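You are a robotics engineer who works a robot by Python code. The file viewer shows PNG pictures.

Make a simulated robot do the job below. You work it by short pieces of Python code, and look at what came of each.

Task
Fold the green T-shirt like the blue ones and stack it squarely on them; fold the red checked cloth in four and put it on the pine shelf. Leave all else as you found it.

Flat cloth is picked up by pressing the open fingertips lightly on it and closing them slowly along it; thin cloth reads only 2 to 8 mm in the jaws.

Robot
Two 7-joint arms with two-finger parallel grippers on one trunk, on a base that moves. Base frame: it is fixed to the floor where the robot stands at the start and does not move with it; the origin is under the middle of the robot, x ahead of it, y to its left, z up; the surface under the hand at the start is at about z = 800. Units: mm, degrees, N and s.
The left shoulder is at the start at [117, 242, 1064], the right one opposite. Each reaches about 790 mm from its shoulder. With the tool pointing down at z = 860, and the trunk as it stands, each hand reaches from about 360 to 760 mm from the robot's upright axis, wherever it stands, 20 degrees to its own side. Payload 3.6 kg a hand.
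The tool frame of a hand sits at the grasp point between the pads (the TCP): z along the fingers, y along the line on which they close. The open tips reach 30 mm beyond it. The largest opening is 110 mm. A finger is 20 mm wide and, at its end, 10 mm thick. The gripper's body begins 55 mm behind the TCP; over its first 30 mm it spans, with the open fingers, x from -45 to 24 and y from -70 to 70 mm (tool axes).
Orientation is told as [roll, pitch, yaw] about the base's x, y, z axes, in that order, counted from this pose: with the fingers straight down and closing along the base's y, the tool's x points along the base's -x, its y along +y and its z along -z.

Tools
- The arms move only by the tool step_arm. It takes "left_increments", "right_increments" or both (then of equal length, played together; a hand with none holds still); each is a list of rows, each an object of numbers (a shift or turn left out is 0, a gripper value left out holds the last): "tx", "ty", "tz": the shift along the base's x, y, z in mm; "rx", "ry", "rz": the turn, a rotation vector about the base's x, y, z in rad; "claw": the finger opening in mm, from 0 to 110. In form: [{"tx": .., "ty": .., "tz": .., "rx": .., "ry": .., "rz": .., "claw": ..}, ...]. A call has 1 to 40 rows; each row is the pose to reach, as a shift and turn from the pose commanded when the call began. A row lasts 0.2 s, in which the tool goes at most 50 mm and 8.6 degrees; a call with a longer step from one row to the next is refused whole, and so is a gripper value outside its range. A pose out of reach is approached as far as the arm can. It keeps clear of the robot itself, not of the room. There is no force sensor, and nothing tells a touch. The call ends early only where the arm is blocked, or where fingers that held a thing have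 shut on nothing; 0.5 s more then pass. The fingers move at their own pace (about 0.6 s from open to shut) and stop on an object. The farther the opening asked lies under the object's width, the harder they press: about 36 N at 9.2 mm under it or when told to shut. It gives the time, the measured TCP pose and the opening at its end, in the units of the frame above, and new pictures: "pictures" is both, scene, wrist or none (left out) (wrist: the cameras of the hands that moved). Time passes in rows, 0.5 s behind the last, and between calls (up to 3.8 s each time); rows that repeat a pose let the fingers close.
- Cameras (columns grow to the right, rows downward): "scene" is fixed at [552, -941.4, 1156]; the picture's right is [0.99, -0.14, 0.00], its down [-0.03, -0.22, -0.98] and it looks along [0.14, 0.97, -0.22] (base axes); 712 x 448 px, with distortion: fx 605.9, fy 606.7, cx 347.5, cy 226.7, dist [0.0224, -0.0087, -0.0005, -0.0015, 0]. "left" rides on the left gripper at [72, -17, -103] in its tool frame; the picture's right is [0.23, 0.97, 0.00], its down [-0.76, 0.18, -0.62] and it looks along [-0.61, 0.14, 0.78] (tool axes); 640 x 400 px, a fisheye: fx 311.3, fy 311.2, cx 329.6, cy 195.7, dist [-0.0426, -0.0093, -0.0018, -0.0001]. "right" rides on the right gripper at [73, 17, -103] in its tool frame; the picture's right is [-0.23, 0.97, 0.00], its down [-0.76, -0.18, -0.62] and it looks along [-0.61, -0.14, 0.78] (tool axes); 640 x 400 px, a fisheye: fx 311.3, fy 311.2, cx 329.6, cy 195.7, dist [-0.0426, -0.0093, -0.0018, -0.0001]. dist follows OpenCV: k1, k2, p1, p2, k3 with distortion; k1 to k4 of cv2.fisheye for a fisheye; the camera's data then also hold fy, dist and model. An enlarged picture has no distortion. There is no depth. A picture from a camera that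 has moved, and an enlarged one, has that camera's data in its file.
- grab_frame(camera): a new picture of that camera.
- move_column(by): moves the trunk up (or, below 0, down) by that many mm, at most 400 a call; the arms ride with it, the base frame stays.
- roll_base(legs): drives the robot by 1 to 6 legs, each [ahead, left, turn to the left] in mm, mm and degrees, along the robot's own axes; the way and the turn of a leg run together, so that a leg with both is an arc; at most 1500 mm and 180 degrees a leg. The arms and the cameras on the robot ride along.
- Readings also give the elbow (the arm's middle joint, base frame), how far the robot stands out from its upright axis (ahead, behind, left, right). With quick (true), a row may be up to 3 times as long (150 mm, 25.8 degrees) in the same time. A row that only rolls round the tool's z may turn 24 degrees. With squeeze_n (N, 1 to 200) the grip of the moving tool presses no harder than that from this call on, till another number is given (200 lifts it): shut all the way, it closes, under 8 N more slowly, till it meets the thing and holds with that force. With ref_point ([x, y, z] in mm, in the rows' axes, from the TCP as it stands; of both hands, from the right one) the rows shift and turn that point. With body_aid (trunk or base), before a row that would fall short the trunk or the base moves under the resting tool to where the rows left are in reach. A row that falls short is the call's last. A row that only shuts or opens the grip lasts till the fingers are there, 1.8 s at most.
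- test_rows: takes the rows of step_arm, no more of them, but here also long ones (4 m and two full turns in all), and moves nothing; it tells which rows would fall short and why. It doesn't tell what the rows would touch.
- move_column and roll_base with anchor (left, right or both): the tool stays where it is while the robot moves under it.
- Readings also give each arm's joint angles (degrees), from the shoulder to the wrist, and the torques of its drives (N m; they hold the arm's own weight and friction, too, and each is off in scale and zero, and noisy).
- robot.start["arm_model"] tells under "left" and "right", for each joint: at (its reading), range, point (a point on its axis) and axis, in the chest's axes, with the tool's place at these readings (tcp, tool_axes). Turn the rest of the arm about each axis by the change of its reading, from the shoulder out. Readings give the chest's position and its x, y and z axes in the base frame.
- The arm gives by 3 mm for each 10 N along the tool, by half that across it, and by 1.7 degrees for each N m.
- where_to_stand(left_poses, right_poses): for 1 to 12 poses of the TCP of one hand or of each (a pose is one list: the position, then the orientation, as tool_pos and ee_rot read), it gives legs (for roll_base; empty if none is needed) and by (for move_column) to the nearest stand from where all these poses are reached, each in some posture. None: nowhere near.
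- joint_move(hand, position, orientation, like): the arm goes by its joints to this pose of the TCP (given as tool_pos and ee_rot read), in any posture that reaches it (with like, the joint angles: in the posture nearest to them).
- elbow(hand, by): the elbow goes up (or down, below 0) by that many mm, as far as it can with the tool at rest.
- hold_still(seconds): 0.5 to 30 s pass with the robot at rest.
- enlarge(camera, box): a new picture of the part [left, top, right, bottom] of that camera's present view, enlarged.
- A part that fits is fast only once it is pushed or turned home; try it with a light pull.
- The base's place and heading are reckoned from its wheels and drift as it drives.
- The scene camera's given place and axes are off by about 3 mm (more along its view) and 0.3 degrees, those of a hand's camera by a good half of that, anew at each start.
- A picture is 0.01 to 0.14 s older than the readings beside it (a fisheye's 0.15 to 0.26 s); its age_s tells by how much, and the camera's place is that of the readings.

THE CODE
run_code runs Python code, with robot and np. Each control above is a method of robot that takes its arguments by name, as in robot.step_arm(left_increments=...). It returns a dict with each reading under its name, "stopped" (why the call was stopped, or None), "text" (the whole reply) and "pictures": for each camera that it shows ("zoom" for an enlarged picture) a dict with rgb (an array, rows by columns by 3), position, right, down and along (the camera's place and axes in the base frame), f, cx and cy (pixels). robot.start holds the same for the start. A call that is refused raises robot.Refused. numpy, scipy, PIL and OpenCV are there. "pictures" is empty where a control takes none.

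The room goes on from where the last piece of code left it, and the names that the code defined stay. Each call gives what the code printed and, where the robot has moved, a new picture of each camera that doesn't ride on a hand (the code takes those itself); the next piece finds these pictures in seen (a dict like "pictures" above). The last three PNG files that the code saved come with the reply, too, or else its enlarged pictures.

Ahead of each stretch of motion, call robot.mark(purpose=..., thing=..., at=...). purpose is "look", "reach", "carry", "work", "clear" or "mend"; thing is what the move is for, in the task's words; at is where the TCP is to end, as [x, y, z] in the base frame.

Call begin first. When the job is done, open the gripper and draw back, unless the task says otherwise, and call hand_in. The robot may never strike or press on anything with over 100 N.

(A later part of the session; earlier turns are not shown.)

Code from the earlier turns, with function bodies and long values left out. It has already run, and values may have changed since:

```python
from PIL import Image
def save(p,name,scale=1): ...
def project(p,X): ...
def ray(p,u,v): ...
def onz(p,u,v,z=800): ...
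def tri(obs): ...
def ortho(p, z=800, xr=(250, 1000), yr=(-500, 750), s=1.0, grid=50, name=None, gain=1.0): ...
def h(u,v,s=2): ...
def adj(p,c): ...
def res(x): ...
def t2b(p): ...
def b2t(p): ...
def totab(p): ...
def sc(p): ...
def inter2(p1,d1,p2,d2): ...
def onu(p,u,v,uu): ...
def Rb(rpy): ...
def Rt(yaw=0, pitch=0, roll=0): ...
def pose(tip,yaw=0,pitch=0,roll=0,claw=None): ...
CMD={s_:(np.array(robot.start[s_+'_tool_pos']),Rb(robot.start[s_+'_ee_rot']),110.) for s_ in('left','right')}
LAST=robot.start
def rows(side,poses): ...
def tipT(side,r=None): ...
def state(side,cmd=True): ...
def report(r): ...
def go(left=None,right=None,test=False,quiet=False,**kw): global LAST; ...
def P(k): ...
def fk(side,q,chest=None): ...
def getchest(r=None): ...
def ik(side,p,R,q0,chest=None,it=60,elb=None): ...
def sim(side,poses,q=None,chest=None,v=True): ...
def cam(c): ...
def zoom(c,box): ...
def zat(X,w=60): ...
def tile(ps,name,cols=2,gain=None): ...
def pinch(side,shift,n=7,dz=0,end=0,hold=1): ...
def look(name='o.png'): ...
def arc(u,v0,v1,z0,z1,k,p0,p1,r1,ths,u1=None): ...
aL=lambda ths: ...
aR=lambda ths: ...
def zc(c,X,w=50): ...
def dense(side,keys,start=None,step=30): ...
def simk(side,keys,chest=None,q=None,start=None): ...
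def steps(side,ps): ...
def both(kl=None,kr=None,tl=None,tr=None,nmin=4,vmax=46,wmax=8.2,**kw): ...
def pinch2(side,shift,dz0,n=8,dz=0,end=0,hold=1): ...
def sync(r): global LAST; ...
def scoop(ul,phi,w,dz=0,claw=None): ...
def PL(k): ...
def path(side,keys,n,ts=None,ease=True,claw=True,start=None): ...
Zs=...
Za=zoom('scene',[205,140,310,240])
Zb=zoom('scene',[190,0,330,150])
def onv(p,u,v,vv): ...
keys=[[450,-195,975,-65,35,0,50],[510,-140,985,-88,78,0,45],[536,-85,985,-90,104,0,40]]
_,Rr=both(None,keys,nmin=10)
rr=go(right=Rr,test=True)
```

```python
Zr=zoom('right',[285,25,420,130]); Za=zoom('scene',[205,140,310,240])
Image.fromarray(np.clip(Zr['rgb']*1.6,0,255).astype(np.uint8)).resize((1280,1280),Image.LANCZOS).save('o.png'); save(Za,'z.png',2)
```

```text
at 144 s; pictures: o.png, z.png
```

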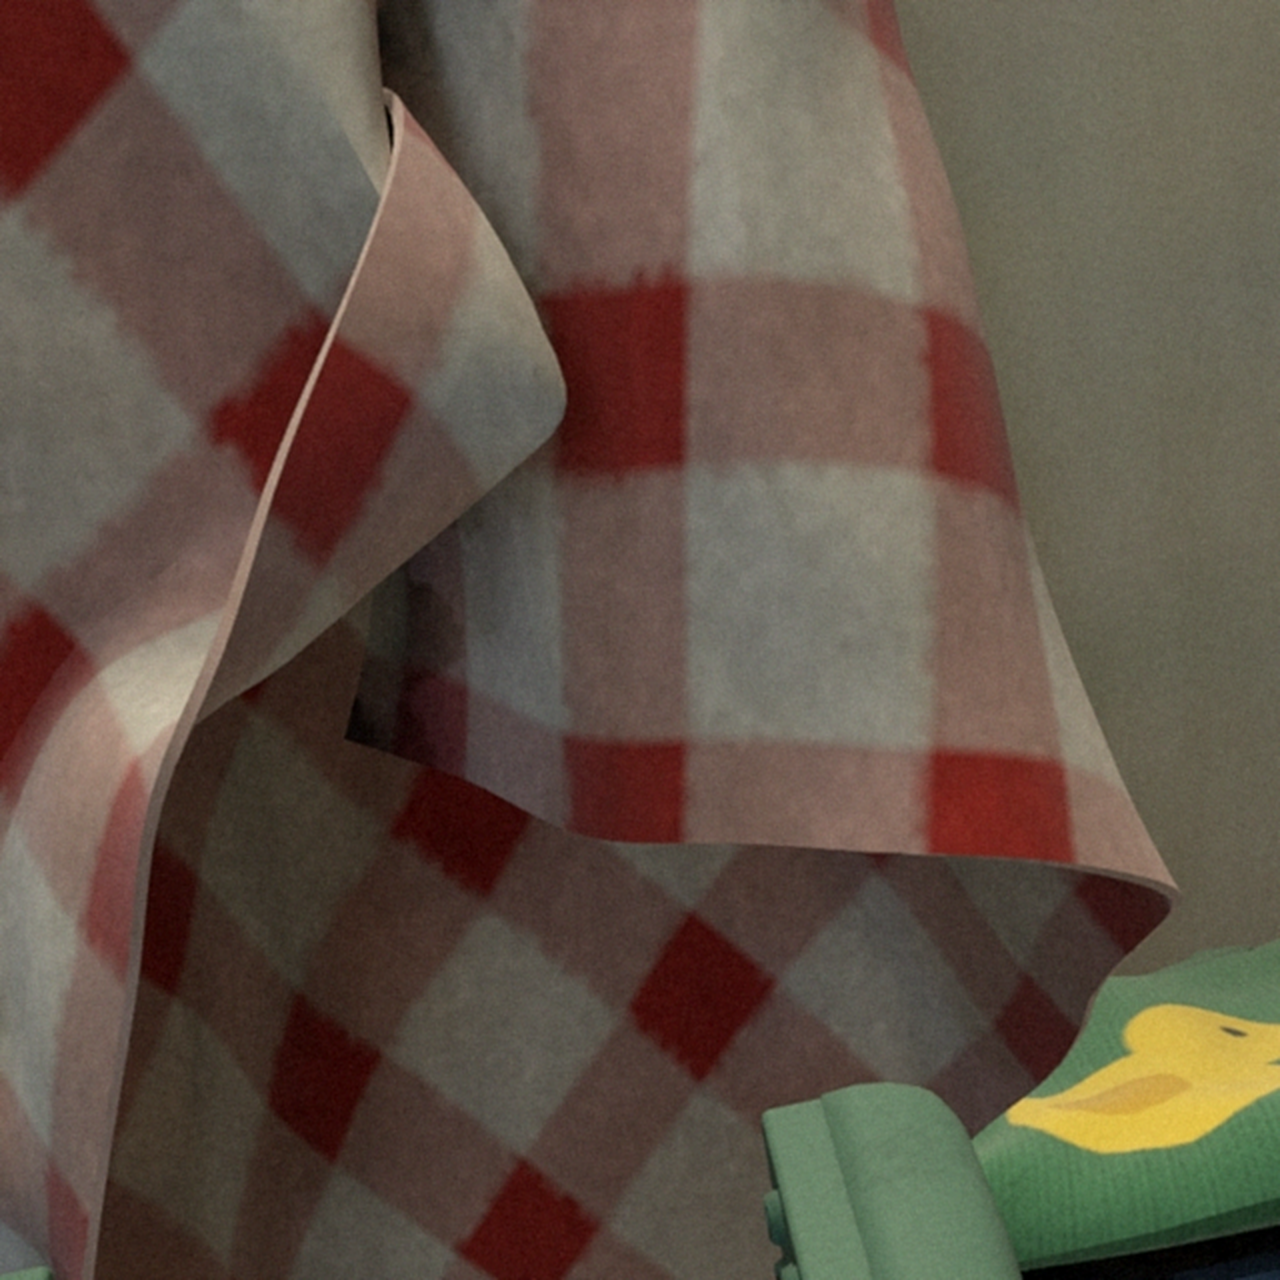

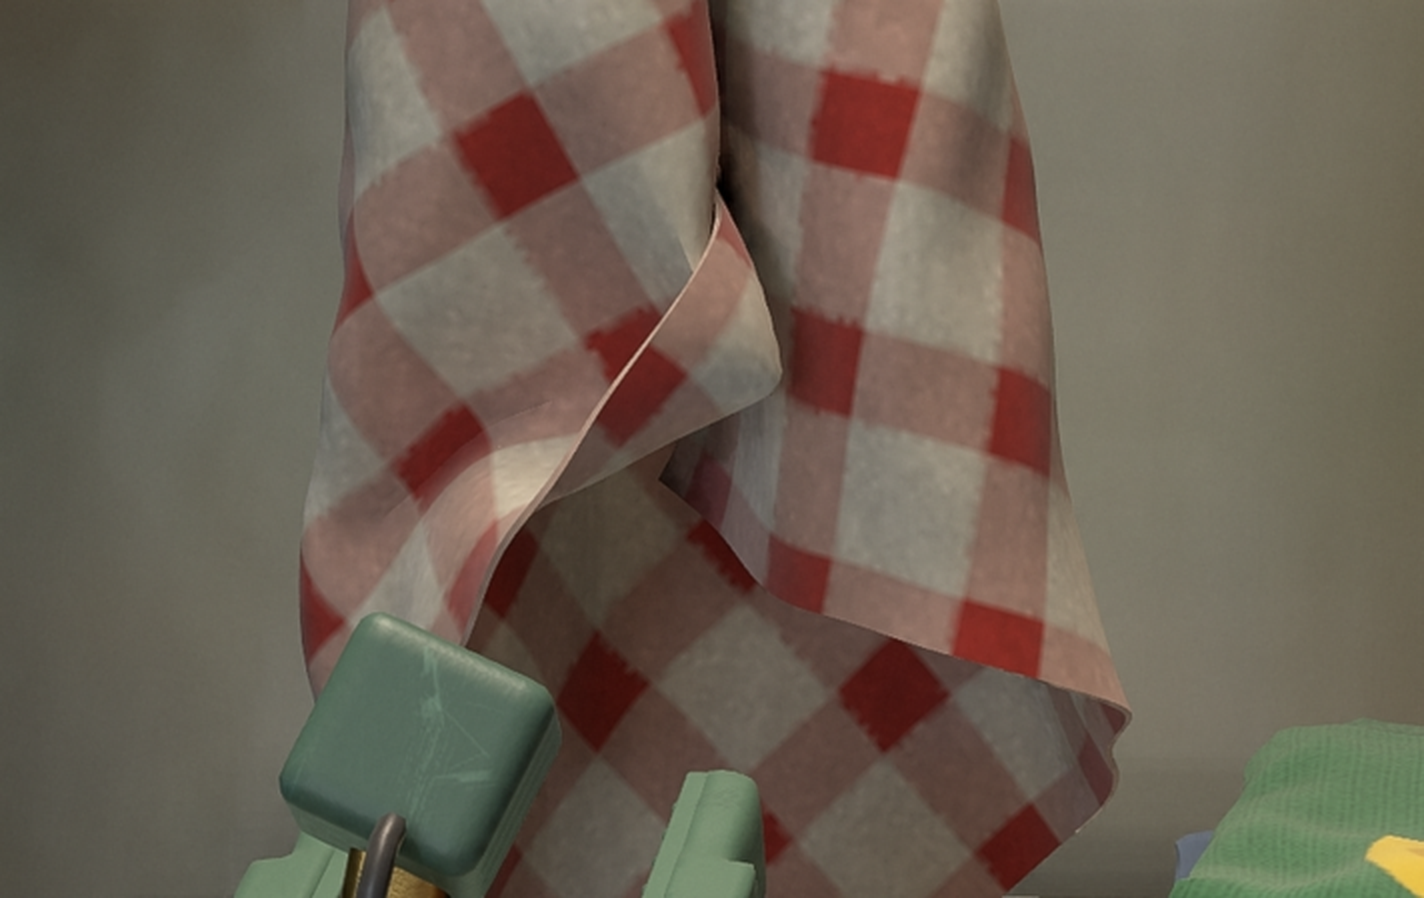

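```python
pts={'X':((659,479),(345,738)),'r7a':((722,535),(466,778)),'r6b':((768,591),(571,832)),'r6a':((824,613),(683,842)),'r5b':((951,658),(924,853)),'r5a':((1040,679),(1076,862)),'fold':((1132,715),(1180,893)),'Lflap tip':((781,375),(565,405)),'Lflap top':((717,195),(388,90)),'back red bot':((886,752),(700,1080)),'back red2 bot':((600,752),(332,1162)),'finger':((688,773),(764,1112))}
for n,(a_,b_) in pts.items(): print(n,tri([(Za,*h(*a_)),(Zr,*h(*b_))]))
p,Rm,_=CMD['right']; print(b2t(np.array(LAST['right_tool_pos'])+Rb(LAST['right_ee_rot'])@np.array([10,21,30])))
```

```text
X (array([ 527.2,   64.8, 1010.9]), [1.1548714393822446, 1.1548714393821988])
r7a (array([ 540.1,   49.6, 1004.5]), [1.4900734039494055, 1.4900734039492758])
r6b (array([549.9,  36.6, 997.8]), [1.597456432821104, 1.5974564328212886])
r6a (array([560.2,  30.8, 995.2]), [1.317744924464065, 1.317744924464086])
r5b (array([582. ,  23.4, 989.7]), [1.5425293618431144, 1.5425293618430598])
r5a (array([596.1,  26.7, 985.5]), [1.3092508581071005, 1.3092508581068452])
fold (array([609.2,  45.4, 976.7]), [2.1519002731652837, 2.15190027316546])
Lflap tip (array([ 556.3,   18.2, 1035.2]), [0.5453999221360449, 0.5453999221361323])
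Lflap top (array([ 546. ,   24.5, 1062.8]), [0.13524831583266914, 0.13524831583258115])
back red bot (array([558.4, 112.9, 955.6]), [2.292022811846588, 2.292022811846835])
back red2 bot (array([512. ,  84.2, 961. ]), [2.2693426161926453, 2.2693426161926404])
finger (array([559.1, -87.2, 993.2]), [0.15447419453539626, 0.15447419453551706])
[557.4 -87.1 994.9]
at 144 s; pictures: none, as the robot has not moved
```

```python
st=[536,-85,985,-90,104,0,40]
keys=[[556,-30,975,-68,109,0,32],[549,31,978,-55,114,0,28]]
simk('right',keys+[[526,66,1021,-55,122,0,28]],start=st)
_,Rr=both(None,keys,nmin=9,start=st)
rr=go(right=Rr+[P([526,66,1021,-55,122,0])],test=True)
if 'every row' in rr['text']:
    r=go(right=Rr)
    Zr2=zoom('right',[230,0,430,170])
    Image.fromarray(np.clip(Zr2['rgb']*1.6,0,255).astype(np.uint8)).resize((1280,1280),Image.LANCZOS).save('o.png')
    print(project(Zr2,[527.2,64.8,1010.9])*2)
```

```text
right [556. -30. 975.] e 0.2 [  72.   24.  -56.   63.  -46.   98. -122.] elb [ 373. -348.  914.] wr [ 634. -223.  903.]
  right [549.  31. 978.] e 0.1 [  79.    6.  -63.   39.  -53.  121. -135.] elb [ 404. -250.  937.] wr [ 664. -134.  889.]
  right [ 526.   66. 1021.] e 0.0 [  74.    5.  -57.   53.  -43.  104. -123.] elb [ 393. -248.  915.] wr [633. -87. 904.]
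every row is in reach
t 146.0 stopped None
left tip [ 530.7   40.2 1332.1] ypr [-100.   -62.     0.3] err [0.5 0.3 0.1] open 3.5 elbow [ 392.2  277.8 1206.1] 
   q [128.3, 9.8, -30.7, 42.1, 163.8, -135.5, 16.4] tau [10.75, -0.03, 1.95, 2.3, 0.32, 1.03, 0.04]
right tip [548.7  31.7 978.1] ypr [ 125.2   66.  -179.9] err [-0.3  0.7  0.1] open 28.2 elbow [ 402.5 -250.2  936. ] 
   q [79.0, 5.8, -61.9, 39.5, -53.7, 121.2, -134.6] tau [16.93, -0.88, 3.53, 3.02, 0.77, 0.25, -0.01]
chest [96.4, -19.3, 1069.7] base [-3.5, -2.7, -8.9] [720.0, 280.0, 350.0, 330.0]
[617.2 749.4]
at 146 s; pictures: scene, o.png
```

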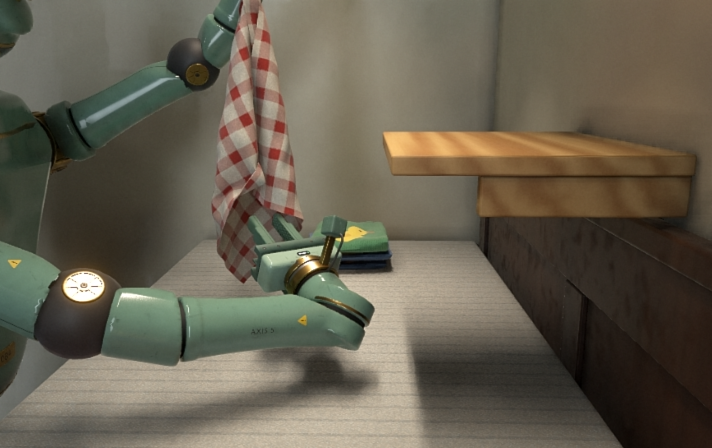

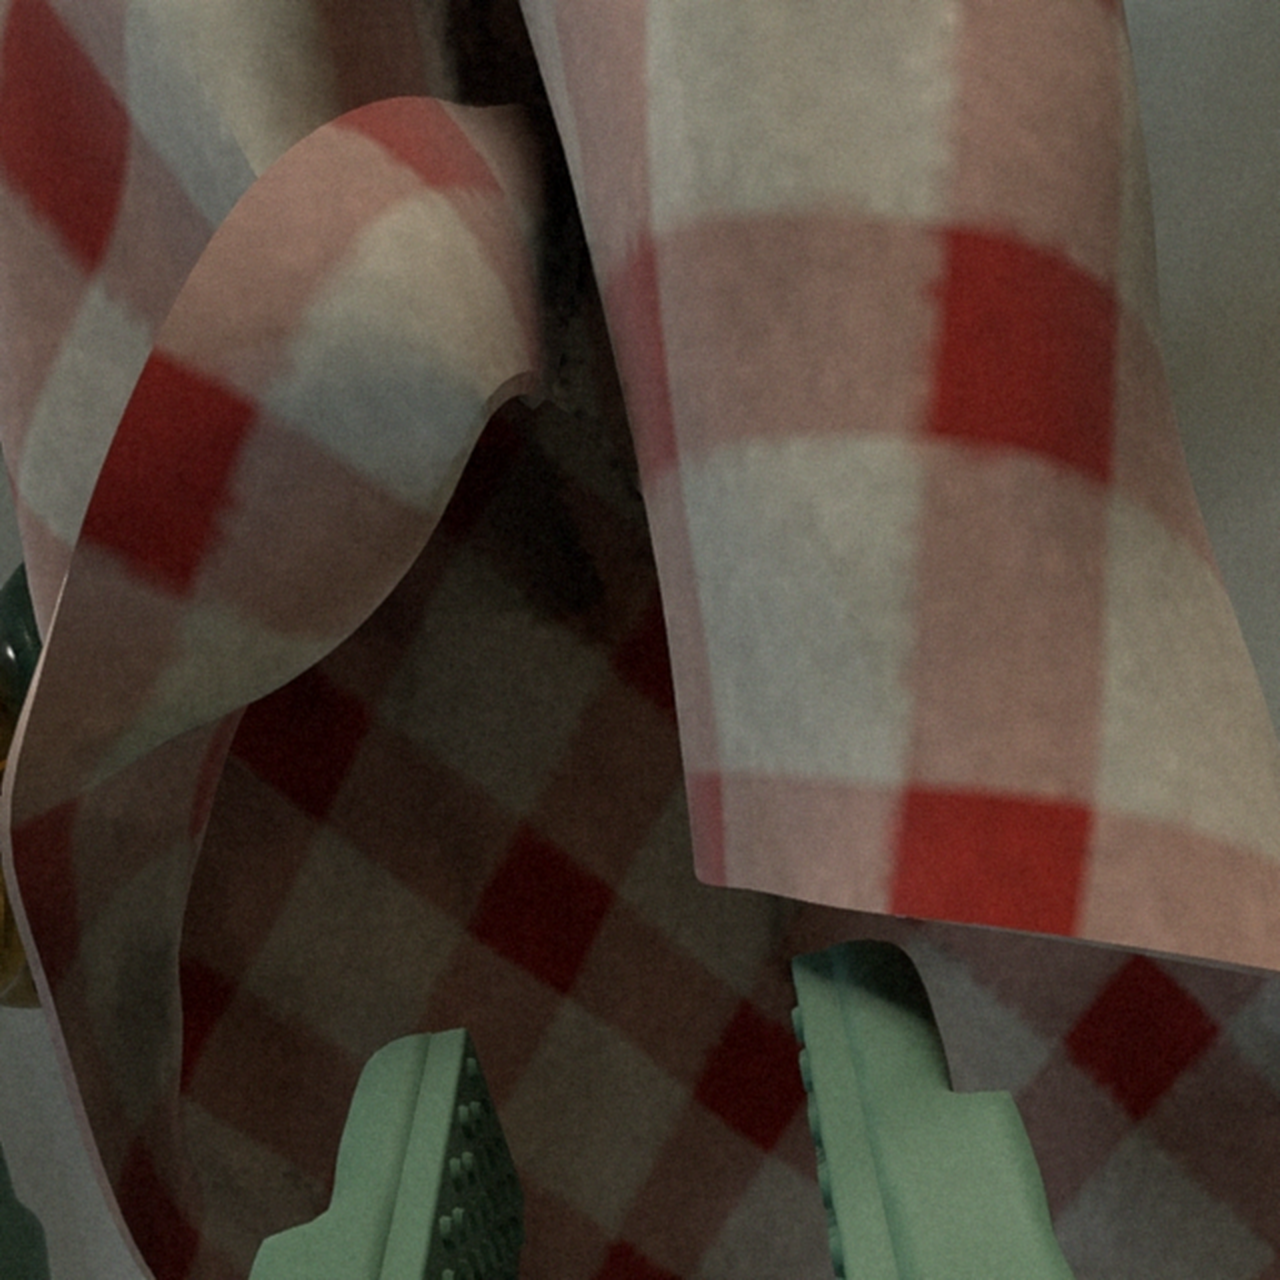

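```python
m={'r5b':((924,853),(889,915),(951,658)),'r5a':((1076,862),(1080,935),(1040,679)),'r6a':((683,842),(724,885),(824,613)),'r5b top':((930,752),(903,788),(962,602)),'up':((930,470),(925,437),(990,446)),'Lred':((415,398),(260,405),(686,372))}
for n,(a_,b_,c_) in m.items():
    X_,e=tri([(Zr,*h(*a_)),(Zr2,*h(*b_))]); print(n,X_,np.round(e,1),'scene resid px',project(Za,X_)*2-np.array(c_))
for vv in (60,70,80,90):
    X_=onv(Zr,*h(345,738),vv); print(X_,project(Zr2,X_)*2,project(Za,X_)*2-np.array((659,479)))
for vv in (45,55,65):
    X_=onv(Zr,*h(466,778),vv); print('r7a',X_,project(Zr2,X_)*2,project(Za,X_)*2-np.array((722,535)))
for n,a_,b_ in (('back1',(700,1080),(1140,1120)),('back1b',(700,1080),(770,1152)),('back2',(332,1162),(567,993)),('back3',(487,895),(567,993))):
    print(n,tri([(Zr,*h(*a_)),(Zr2,*h(*b_))]))
```

```text
r5b [581.8  28.2 989.2] [1.4 1.4] scene resid px [ -0.4 -12.2]
r5a [596.2  30.2 985. ] [1.4 1.4] scene resid px [ 0.8 -9.2]
r6a [559.5  37.4 994.4] [1.3 1.3] scene resid px [ -2.2 -10.4]
r5b top [583.8  30.  998.1] [1.3 1.3] scene resid px [  1.2 -12.1]
up [ 587.6   34.9 1022.1] [1.3 1.3] scene resid px [-2.2 -6.8]
Lred [ 543.1   11.2 1037.7] [1. 1.] scene resid px [ 1.3 -9.8]
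[ 526.7   60.  1011.8] [584.5 744.6] [-14.6  -5. ]
[ 525.7   70.  1011.4] [635.8 745.5] [ -9.4 -12.2]
[ 524.8   80.  1011. ] [683.  746.2] [ -4.3 -19.3]
[ 523.8   90.  1010.6] [726.6 746.9] [  0.7 -26.2]
r7a [ 539.4   45.  1005.9] [589.7 782.7] [-16.6 -10.6]
r7a [ 538.8   55.  1005.3] [649.6 783.2] [ -9.5 -17. ]
r7a [ 538.3   65.  1004.7] [704.3 783.7] [ -2.6 -23.3]
back1 (array([558.1, 119.1, 954.9]), [1.7719937910186416, 1.7719937910185757])
back1b (array([557.2,  39.6, 969.8]), [1.9140762602716674, 1.914076260271738])
back2 (array([517. ,  55.3, 977.3]), [8.691302422714672, 8.691302422714344])
back3 (array([539.1,  36.2, 990.7]), [4.396221205761464, 4.396221205761181])
at 146 s; pictures: none, as the robot has not moved
```

```python
st=[549,31,978,-55,114,0,28]
keys=[[535,67,992,-55,118,0,28],[524,84,1021,-55,122,0,28]]
_,Rr=both(None,keys,nmin=7,start=st)
r=go(right=Rr)
Zr3=zoom('right',[230,20,430,190])
k=keys[-1]
r=go(right=[P(k[:6]+[c]) for c in (20,12,0,0)])
Zr4=zoom('right',[230,20,430,190]); tile([Zr3,Zr4],'o.png',gain=[1.9,1.9])
save(zoom('scene',[205,140,330,250]),'z.png',1.6)
```

```text
t 148.0 stopped None
left tip [ 530.7   40.6 1332.1] ypr [-100.   -62.1    0.3] err [0.5 0.7 0. ] open 3.5 elbow [ 392.2  277.8 1206.1] 
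   q [128.3, 9.8, -30.7, 42.1, 163.8, -135.5, 16.4] tau [10.73, -0.11, 1.7, 2.33, 0.29, 1.05, 0.0]
right tip [ 524.1   84.8 1021.4] ypr [ 125.5   58.2 -179.6] err [0.2 0.7 0.5] open 28.2 elbow [ 392.6 -232.5  914.8] 
   q [74.3, 2.3, -55.8, 51.6, -44.9, 103.6, -122.3] tau [16.78, -1.98, 4.03, 4.04, 0.71, 0.16, 0.0]
chest [96.5, -19.1, 1069.7] base [-3.5, -2.7, -8.9] [690.0, 280.0, 350.0, 310.0]
t 150.6 stopped None
left tip [ 530.7   40.4 1332.2] ypr [-100.   -62.1    0.3] err [0.6 0.5 0.1] open 3.5 elbow [ 392.2  277.8 1206.1] 
   q [128.3, 9.8, -30.7, 42.1, 163.8, -135.5, 16.4] tau [10.74, -0.32, 2.11, 2.14, 0.33, 0.99, 0.04]
right tip [ 523.7   84.6 1021.3] ypr [ 125.7   58.1 -179.3] err [-0.3  0.6  0.3] open 2.0 elbow [ 392.1 -233.7  913.8] 
   q [74.1, 2.5, -55.7, 52.0, -44.7, 103.2, -122.0] tau [16.89, -2.29, 3.74, 3.73, 0.67, 0.22, -0.06]
chest [96.5, -19.2, 1069.7] base [-3.5, -2.7, -8.9] [690.0, 280.0, 350.0, 310.0]
at 151 s; pictures: scene, o.png, z.png
```

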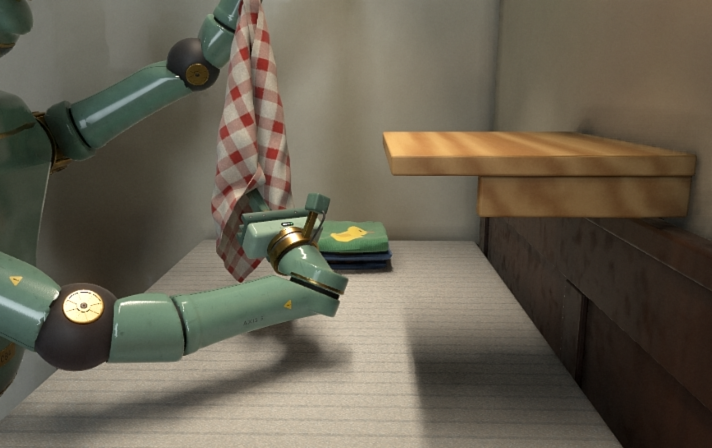

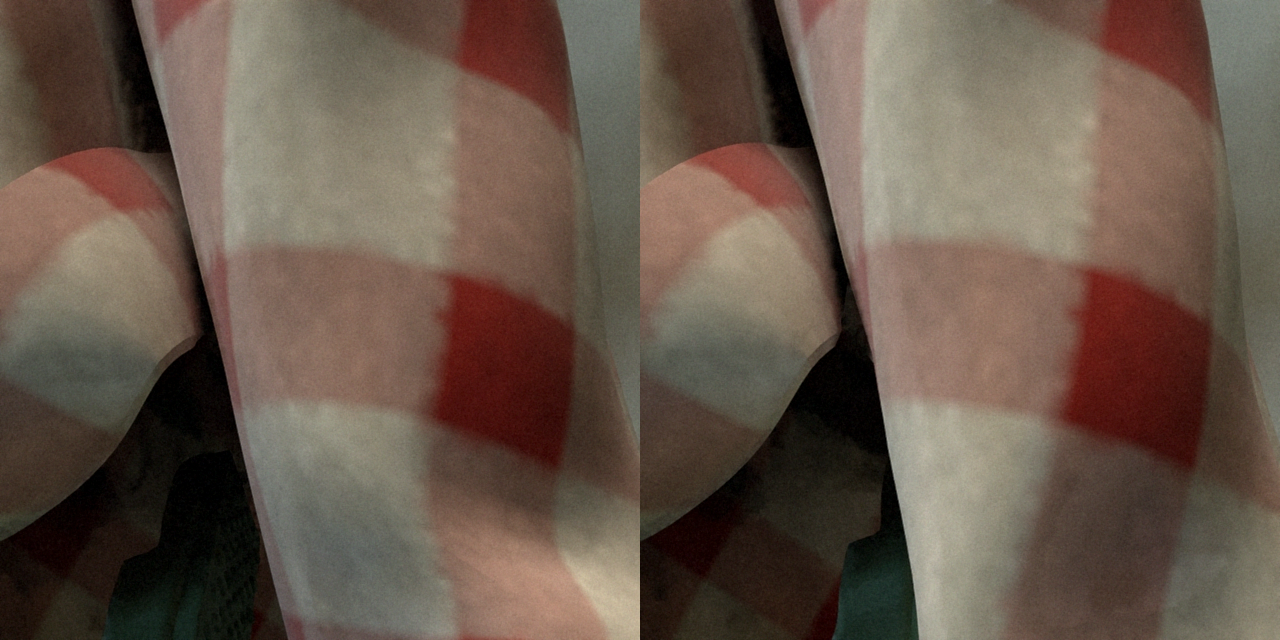

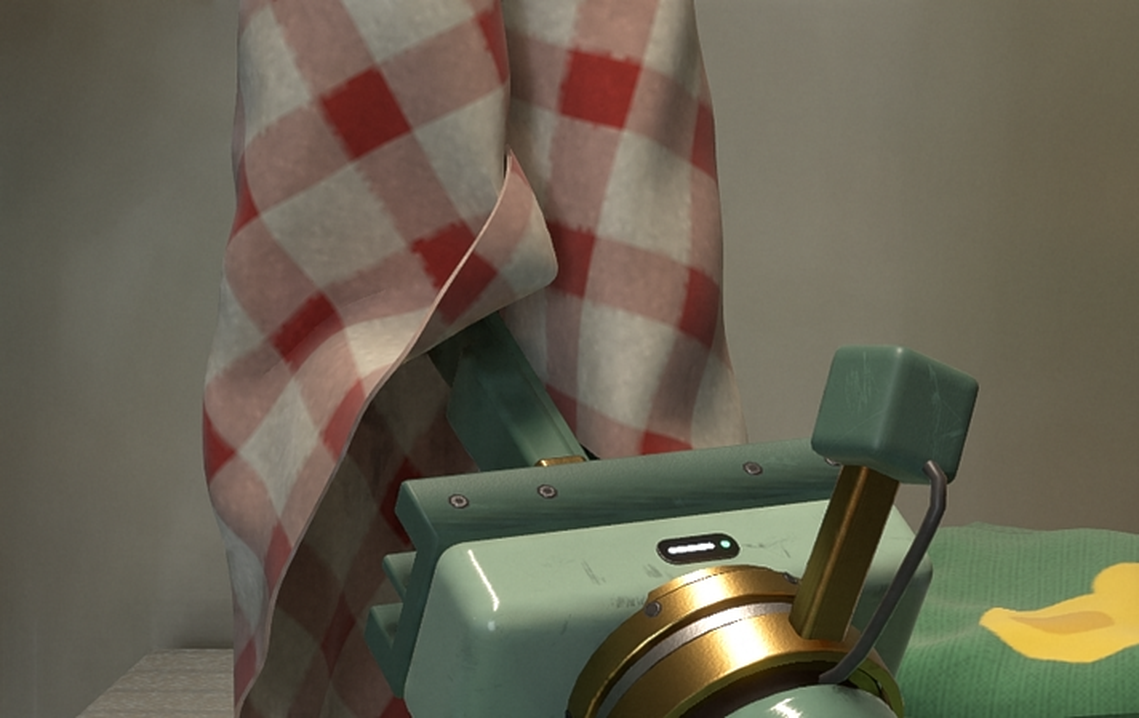

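```python
stR=[524,84,1021,-55,122,0,0]; stL=[530,40,1332,-100,-62,0,0]
kR=[[550,5,1060,-65,102,0,0],[575,-70,1140,-80,68,10,0],[595,-108,1192,-88,36,26,0],[610,-113,1205,-90,22,36,0]]
kL=[[545,100,1335,-92,-52,18,0],[570,155,1310,-92,-32,36,0],[595,175,1248,-98,-12,44,0],[610,175,1205,-105,0,42,0]]
simk('left',kL,start=stL);simk('right',kR,start=stR)
for n in range(16,40):
    L=path('left',kL,n,[1,2.2,3.4,4.2],start=stL); Rr=path('right',kR,n,[1,2.2,3.4,4.2],start=stR)
    if max(steps('left',L)[1],steps('right',Rr)[1])<8.0 : break
tp=lambda q:q[0]+30*q[1][:,2]
print(n,[round(float(np.linalg.norm(tp(a_)-tp(b_)))) for a_,b_ in zip(L,Rr)])
rr=go(left=L,right=Rr,test=True)
if 'every row' in rr['text']:
    robot.mark(purpose='work',thing='red checked cloth',at=list(map(float,Rr[-1][0])))
    r=go(left=L,right=Rr)
    save(zoom('scene',[150,20,450,330]),'z.png',1.8); tile([cam('left'),cam('right')],'o.png',gain=[1.1,1.5])
```

```text
left [ 545.  100. 1335.] e 0.0 [ 129.   21.  -34.   63.  146. -130.   24.] elb [ 380.  337. 1203.] wr [ 483.  267. 1464.]
  left [ 570.  155. 1310.] e 0.0 [ 130.   27.  -41.   74.  136. -138.   23.] elb [ 369.  362. 1203.] wr [ 444.  254. 1461.]
  left [ 595.  175. 1248.] e 0.0 [ 121.   29.  -41.   87.  128. -143.   13.] elb [ 383.  372. 1160.] wr [ 448.  229. 1403.]
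  left [ 610.  175. 1205.] e 0.0 [ 116.   28.  -41.   90.  126. -147.    4.] elb [ 393.  367. 1135.] wr [ 468.  213. 1369.]
  right [ 550.    5. 1060.] e 0.0 [  82.   22.  -55.   69.  -48.   91. -106.] elb [ 398. -338.  960.] wr [ 641. -190. 1014.]
  right [ 575.  -70. 1140.] e 0.1 [108.  41. -64.  85. -66.  78. -69.] elb [ 369. -431. 1088.] wr [ 572. -274. 1221.]
  right [ 595. -108. 1192.] e 0.0 [137.  38. -81.  85. -94.  90. -55.] elb [ 341. -416. 1203.] wr [ 503. -228. 1352.]
  right [ 610. -113. 1205.] e 0.0 [ 145.   33.  -89.   86. -106.   93.  -53.] elb [ 332. -391. 1240.] wr [ 481. -180. 1370.]
26 [311, 307, 303, 300, 296, 294, 292, 290, 287, 284, 282, 281, 282, 282, 283, 285, 286, 288, 289, 288, 288, 288, 288, 288, 288, 288]
every row is in reach
t 156.4 stopped None
left tip [ 610.   175.7 1204.7] ypr [-105.1   -0.1   42.1] err [-0.   0.8 -0.3] open 3.2 elbow [ 383.7  379.1 1146. ] 
   q [118.3, 30.5, -46.1, 90.3, 124.3, -139.5, -1.0] tau [9.77, -1.02, 4.52, -0.54, -0.24, -0.11, -0.07]
right tip [ 610.9 -112.2 1204.4] ypr [-90.   21.8  36. ] err [ 0.9  0.9 -0.6] open 2.0 elbow [ 331.4 -390.5 1242. ] 
   q [145.4, 33.1, -89.4, 85.9, -106.0, 92.9, -52.6] tau [14.0, -1.14, 4.82, -3.34, -0.53, -0.8, -0.02]
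chest [96.3, -19.4, 1070.2] base [-3.5, -2.7, -8.9] [620.0, 280.0, 460.0, 450.0]
at 158 s; pictures: scene, z.png, o.png
```

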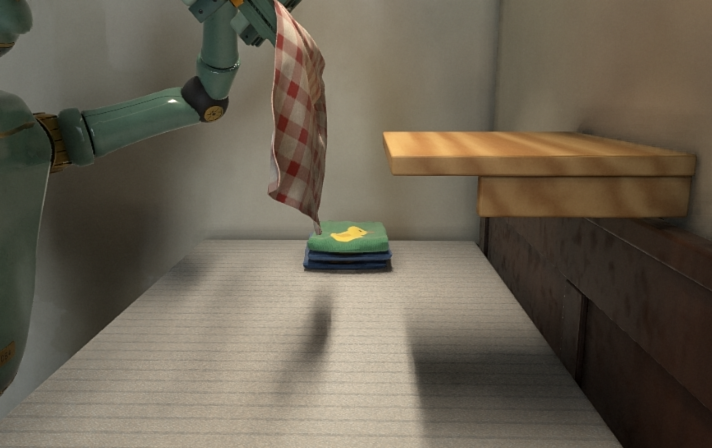

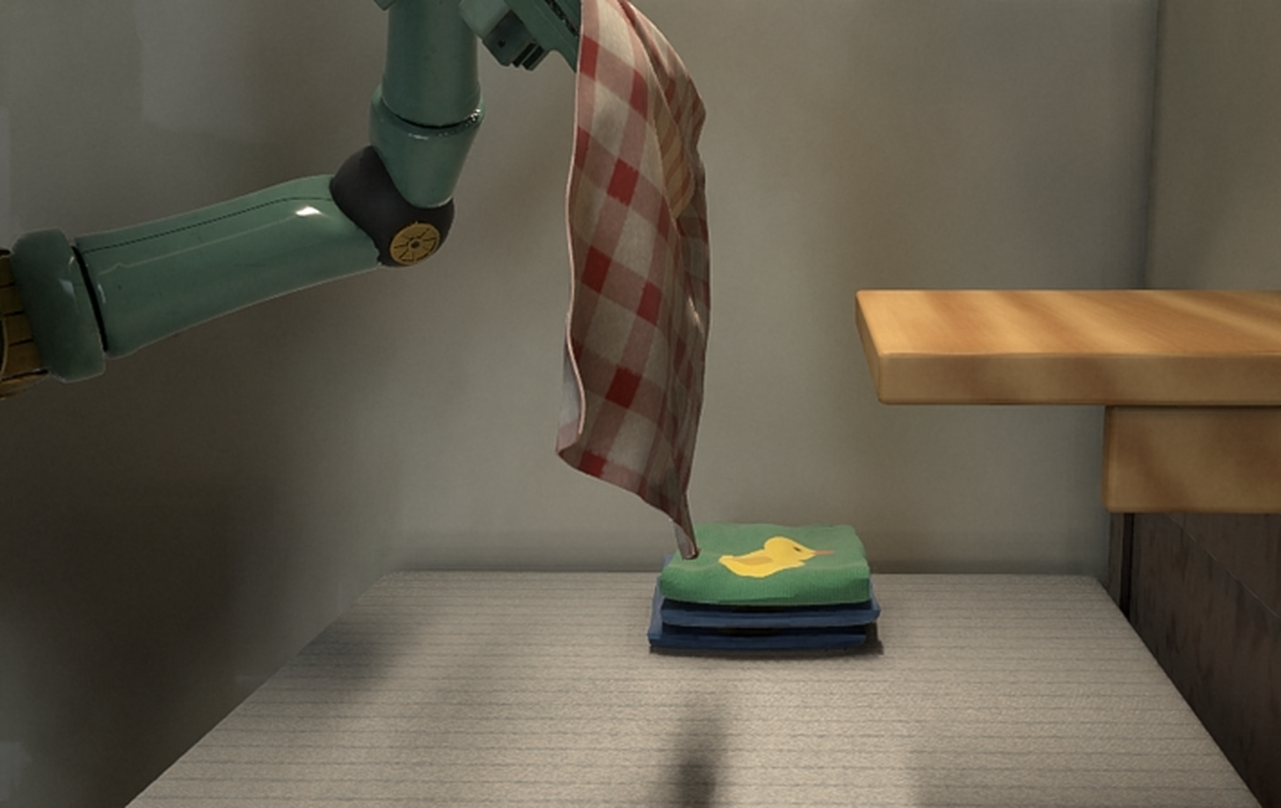

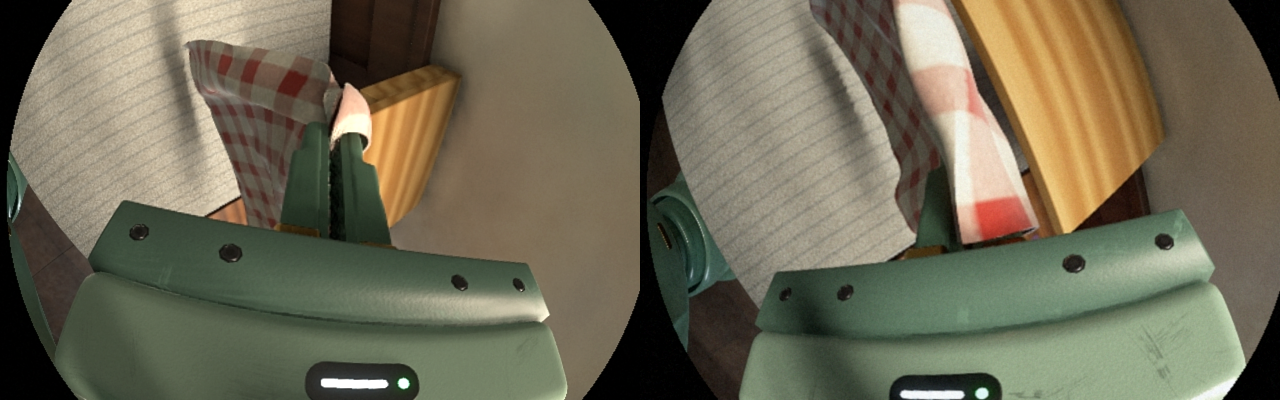

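```python
stR=[610,-113,1205,-90,22,36,0]; stL=[610,175,1205,-105,0,42,0]
kL=[[672,176,1150,-108,0,42,0],[686,174,1085,-112,0,38,0],[660,173,1040,-120,0,30,0],[590,175,990,-135,-3,18,0],[510,177,935,-155,-8,8,0]]
kR=[[664,-107,1110,-90,22,30,0],[674,-101,1010,-90,20,22,0],[655,-101,960,-90,18,12,0],[585,-105,925,-90,16,-6,0],[500,-109,890,-90,15,-22,0]]
ts=[1.3,2.5,3.3,4.4,5.6]
simk('left',kL+[[350,178,815,-195,-18,0,0]],start=stL);simk('right',kR+[[335,-115,812,-90,13,-45,0]],start=stR)
for n in range(20,40):
    L=path('left',kL,n,ts,start=stL); Rr=path('right',kR,n,ts,start=stR)
    if max(steps('left',L)[1],steps('right',Rr)[1])<8.0 and max(steps('left',L)[0],steps('right',Rr)[0])<32: break
print(n,[round(float(np.linalg.norm(tp(a_)-tp(b_)))) for a_,b_ in zip(L,Rr)])
rr=go(left=L+[P([350,178,815,-195,-18,0])],right=Rr+[P([335,-115,812,-90,13,-45])],test=True)
if 'every row' in rr['text']:
    robot.mark(purpose='work',thing='red checked cloth',at=list(map(float,P([335,-115,812,-90,13,-45])[0])))
    r=go(left=L,right=Rr)
    save(zoom('scene',[150,200,450,420]),'z.png',1.8); tile([cam('left'),cam('right')],'o.png',gain=[1.1,1.5])
```

```text
left [ 672.  176. 1150.] e 0.0 [ 105.   24.  -37.   84.  106. -134.  -18.] elb [ 407.  352. 1087.] wr [ 532.  222. 1313.]
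  left [ 686.  174. 1085.] e 0.0 [  97.   24.  -35.   84.  102. -130.  -26.] elb [ 408.  350. 1046.] wr [ 560.  225. 1258.]
  left [ 660.  173. 1040.] e 0.0 [  95.   26.  -38.   86.  113. -135.  -27.] elb [ 402.  362. 1032.] wr [ 565.  228. 1231.]
  left [590. 175. 990.] e 0.0 [  93.   34.  -45.   93.  135. -141.  -27.] elb [ 385.  395. 1027.] wr [ 550.  231. 1199.]
  left [510. 177. 935.] e 0.0 [  90.   39.  -53.  103.  151. -146.  -34.] elb [ 367.  418. 1014.] wr [ 525.  218. 1151.]
  left [350. 178. 815.] e 0.0 [  74.   42.  -63.  129.  156. -153.  -45.] elb [335. 427. 945.] wr [ 416.  160. 1024.]
  right [ 664. -107. 1110.] e 0.0 [ 133.   31.  -91.   81. -105.   85.  -55.] elb [ 368. -381. 1196.] wr [ 554. -178. 1287.]
  right [ 674. -101. 1010.] e 0.0 [ 124.   29.  -94.   79. -104.   82.  -58.] elb [ 390. -372. 1154.] wr [ 592. -171. 1202.]
  right [ 655. -101.  960.] e 0.0 [ 121.   28.  -96.   76. -100.   86.  -65.] elb [ 398. -364. 1138.] wr [ 609. -167. 1165.]
  right [ 585. -105.  925.] e 0.0 [119.  28. -99.  78. -93.  98. -72.] elb [ 400. -366. 1129.] wr [ 608. -165. 1135.]
  right [ 500. -109.  890.] e 0.0 [ 116.   31. -101.   88.  -88.  104.  -72.] elb [ 396. -382. 1108.] wr [ 582. -162. 1087.]
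  right [ 335. -115.  812.] e 0.0 [ 102.   37. -104.  109.  -82.  100.  -62.] elb [ 384. -408. 1039.] wr [ 491. -150.  964.]
20 [288, 287, 287, 286, 286, 286, 285, 285, 285, 286, 286, 285, 286, 287, 288, 288, 289, 289, 289, 290]
every row is in reach
t 162.1 stopped None
left tip [509.6 177.7 935.2] ypr [-154.8   -8.2    8.1] err [-0.4  0.8  0.2] open 3.2 elbow [ 362.6  428.1 1032.9] 
   q [95.0, 41.8, -59.4, 103.5, 148.0, -136.4, -40.8] tau [10.06, -0.06, 5.82, 0.08, 0.12, 0.18, 0.01]
right tip [ 499.6 -108.4  890.5] ypr [-90.   14.7 -22.1] err [-0.4  0.7  0.5] open 2.0 elbow [ 395.9 -382.  1107.7] 
   q [115.4, 31.3, -100.1, 87.9, -88.2, 104.9, -72.0] tau [16.19, -0.47, 5.9, -1.53, 0.31, 0.17, -0.09]
chest [96.1, -19.2, 1070.2] base [-3.5, -2.7, -8.9] [640.0, 280.0, 510.0, 450.0]
at 162 s; pictures: scene, z.png, o.png
```

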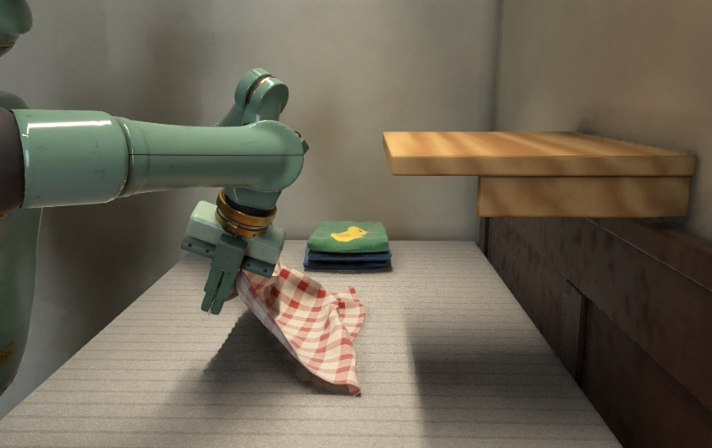

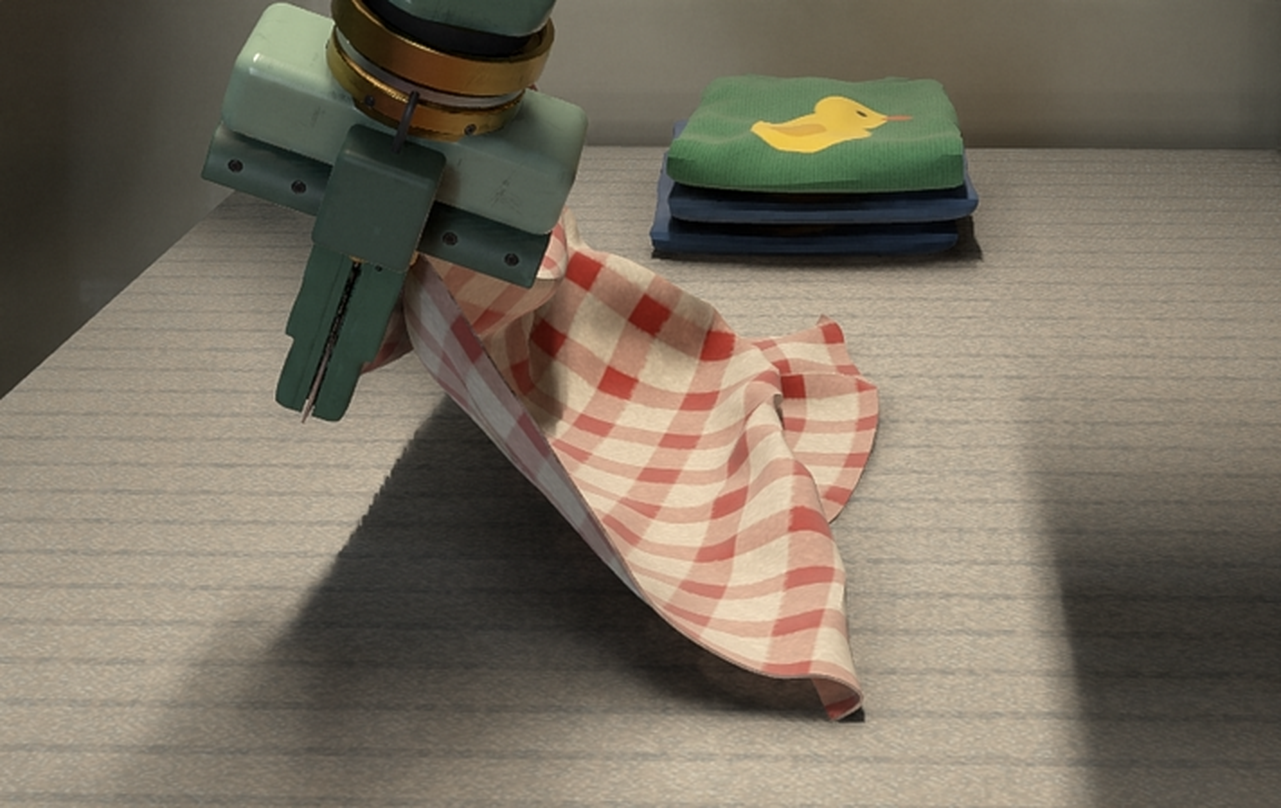

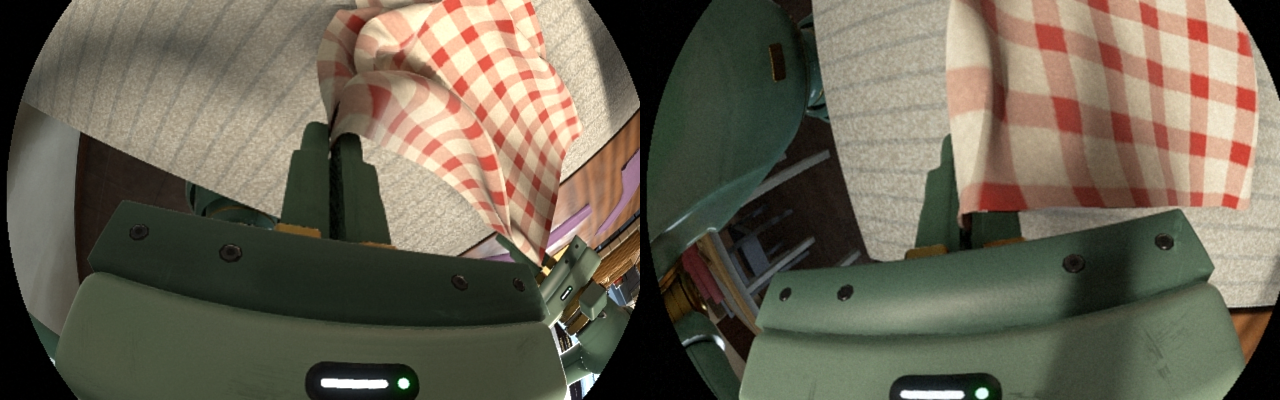

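```python
stL=[510,177,935,-155,-8,8,0]; stR=[500,-109,890,-90,15,-22,0]
kL=[[425,181,875,-178,-14,3,0],[365,185,835,-192,-18,0,0],[345,186,815,-197,-20,0,0]]
kR=[[415,-115,850,-90,14,-36,0],[355,-120,824,-90,13,-47,0],[335,-121,814,-90,13,-52,0]]
ts=[2,3.5,4.2]
L=path('left',kL,12,ts,start=stL); Rr=path('right',kR,12,ts,start=stR); print(steps('left',L),steps('right',Rr))
rr=go(left=L,right=Rr,test=True)
if 'every row' in rr['text']:
    r=go(left=L,right=Rr)
    save(zoom('scene',[70,230,420,430]),'z.png',1.8); C1={c:cam(c) for c in('left','right','scene')}; tile([C1['left'],C1['right']],'o.png',gain=[1.1,1.5])
    ortho(C1['scene'],z=803,xr=(280,760),yr=(-220,280),s=1.6,name='o2.png');
```

```text
(np.float64(21.897166651536903), np.float64(5.162285518995979)) (np.float64(19.830346856561416), np.float64(3.287928077639583))
every row is in reach
t 165.2 stopped None
left tip [344.5 186.2 814.8] ypr [163.  -20.1   0. ] err [-0.5  0.2 -0.2] open 3.2 elbow [342.1 442.1 991.1] 
   q [86.2, 45.6, -77.2, 128.9, 146.8, -134.0, -62.7] tau [7.39, 1.51, 5.47, 1.26, 0.16, 0.36, -0.07]
right tip [ 334.8 -120.3  813.8] ypr [-90.1  12.9 -52.1] err [-0.2  0.7 -0.2] open 2.0 elbow [ 388.6 -399.6 1036.1] 
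   q [101.3, 34.8, -106.1, 103.2, -79.3, 105.5, -69.0] tau [13.86, -0.42, 5.38, 0.39, 0.54, 0.35, -0.02]
chest [96.2, -19.2, 1069.9] base [-3.5, -2.7, -8.9] [570.0, 280.0, 510.0, 470.0]
at 165 s; pictures: scene, z.png, o.png, o2.png
```

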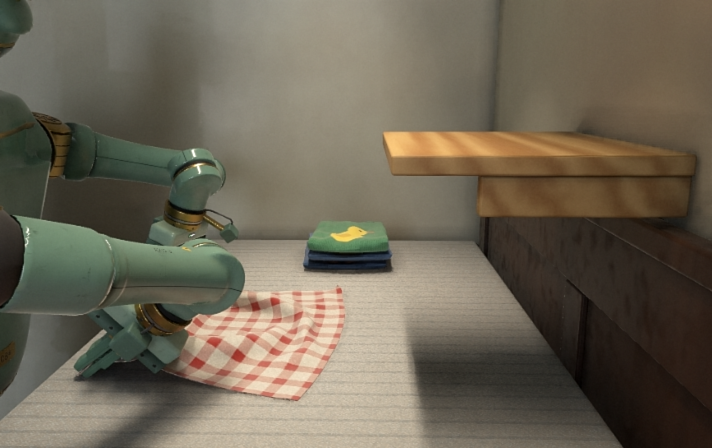

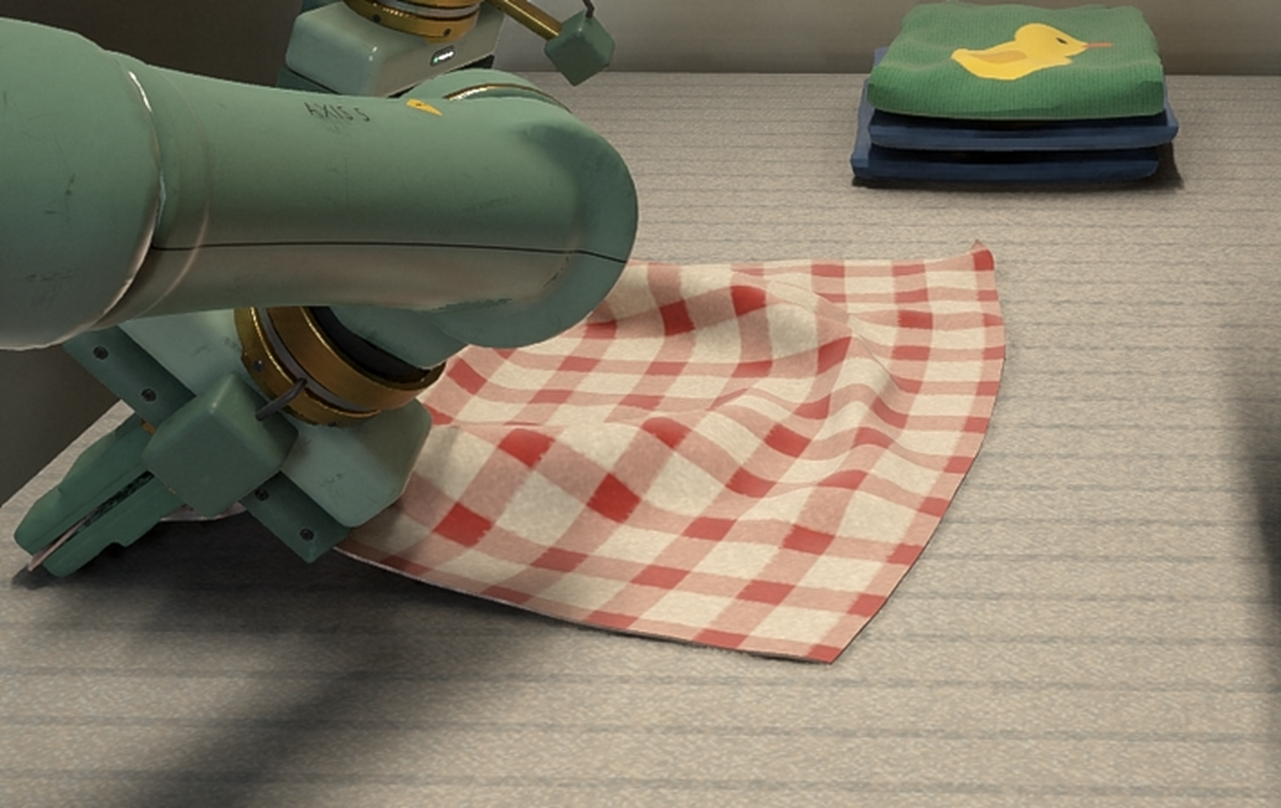

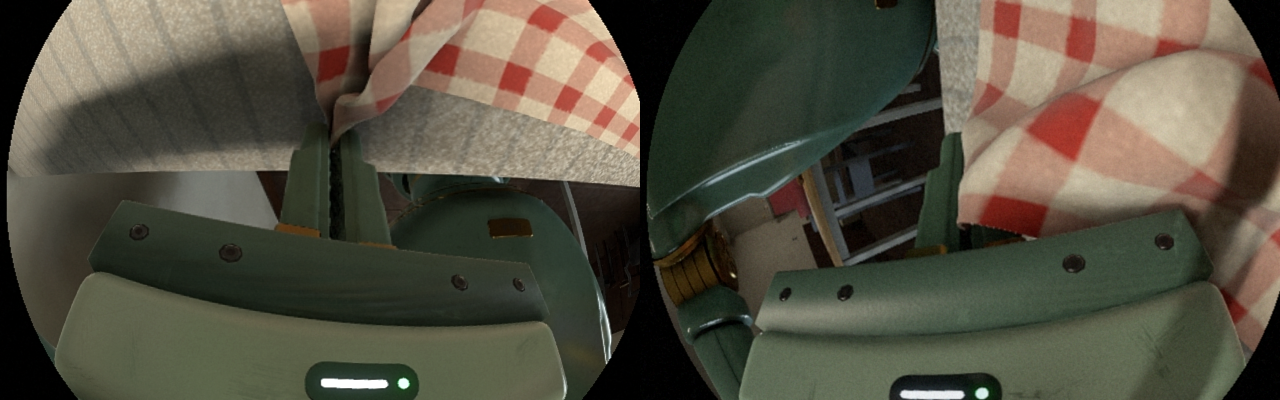

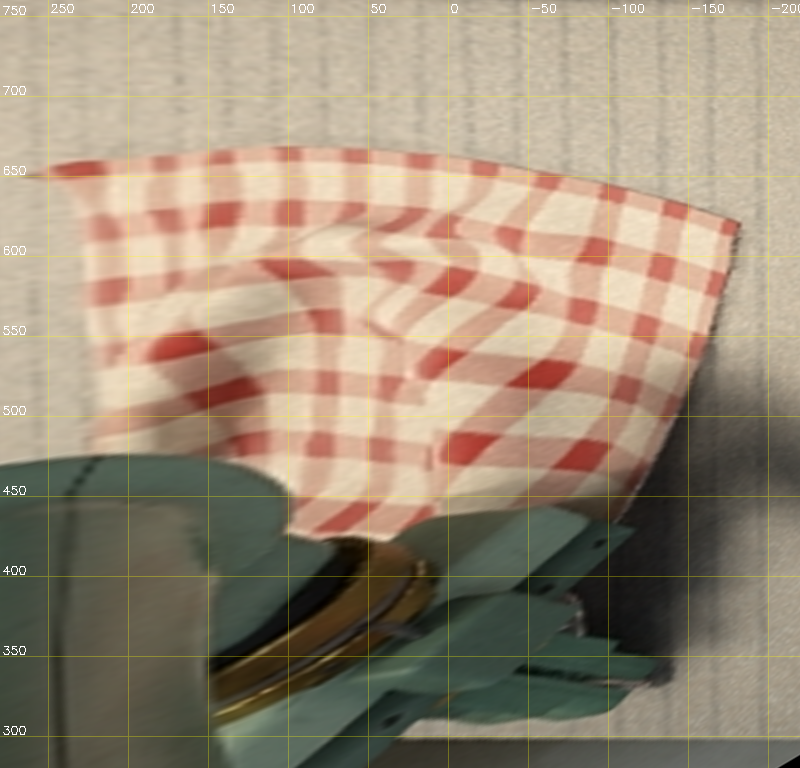

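```python
stL=[345,186,815,-197,-20,0,0]; stR=[335,-121,814,-90,13,-52,0]
kL=[[375,203,880,-200,-20,0,0],[425,220,950,-205,-20,0,0]]
kR=[[362,-143,875,-90,13,-52,0],[412,-163,935,-90,13,-52,0]]
L=path('left',kL,8,start=stL); Rr=path('right',kR,8,start=stR); print(steps('left',L),steps('right',Rr))
rr=go(left=L+[P([335,222,812,-205,-20,0])],right=Rr+[P([325,-163,812,-90,13,-52])],test=True)
if 'every row' in rr['text']:
    r=go(left=L,right=Rr)
    save(zoom('scene',[70,200,420,430]),'z.png',1.8); C1={c:cam(c) for c in('left','right','scene')}; tile([C1['left'],C1['right']],'o.png',gain=[1.1,1.5])
```

```text
(np.float64(25.26338887062103), np.float64(1.3266752851244323)) (np.float64(23.52635489572831), np.float64(0.0))
every row is in reach
t 168.6 stopped None
left tip [423.6 213.8 949.2] ypr [154.  -19.3   1.3] err [-1.5 -5.6 -0.7] open 4.2 elbow [ 324.1  414.7 1218. ] 
   q [145.6, 38.7, -123.2, 110.8, 164.3, -110.6, -112.1] tau [8.77, 2.07, -0.4, -4.01, -1.79, -4.61, 0.31]
right tip [ 412.9 -156.7  937.4] ypr [-90.7  13.7 -52.1] err [0.9 5.8 2.3] open 2.0 elbow [ 387.2 -396.6 1114.1] 
   q [117.9, 34.3, -107.3, 88.4, -80.5, 132.5, -90.6] tau [15.36, 6.01, 1.96, -1.48, -1.79, 1.24, -0.12]
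chest [96.2, -19.2, 1069.8] base [-3.5, -2.7, -8.9] [650.0, 280.0, 490.0, 470.0]
at 169 s; pictures: scene, z.png, o.png
```

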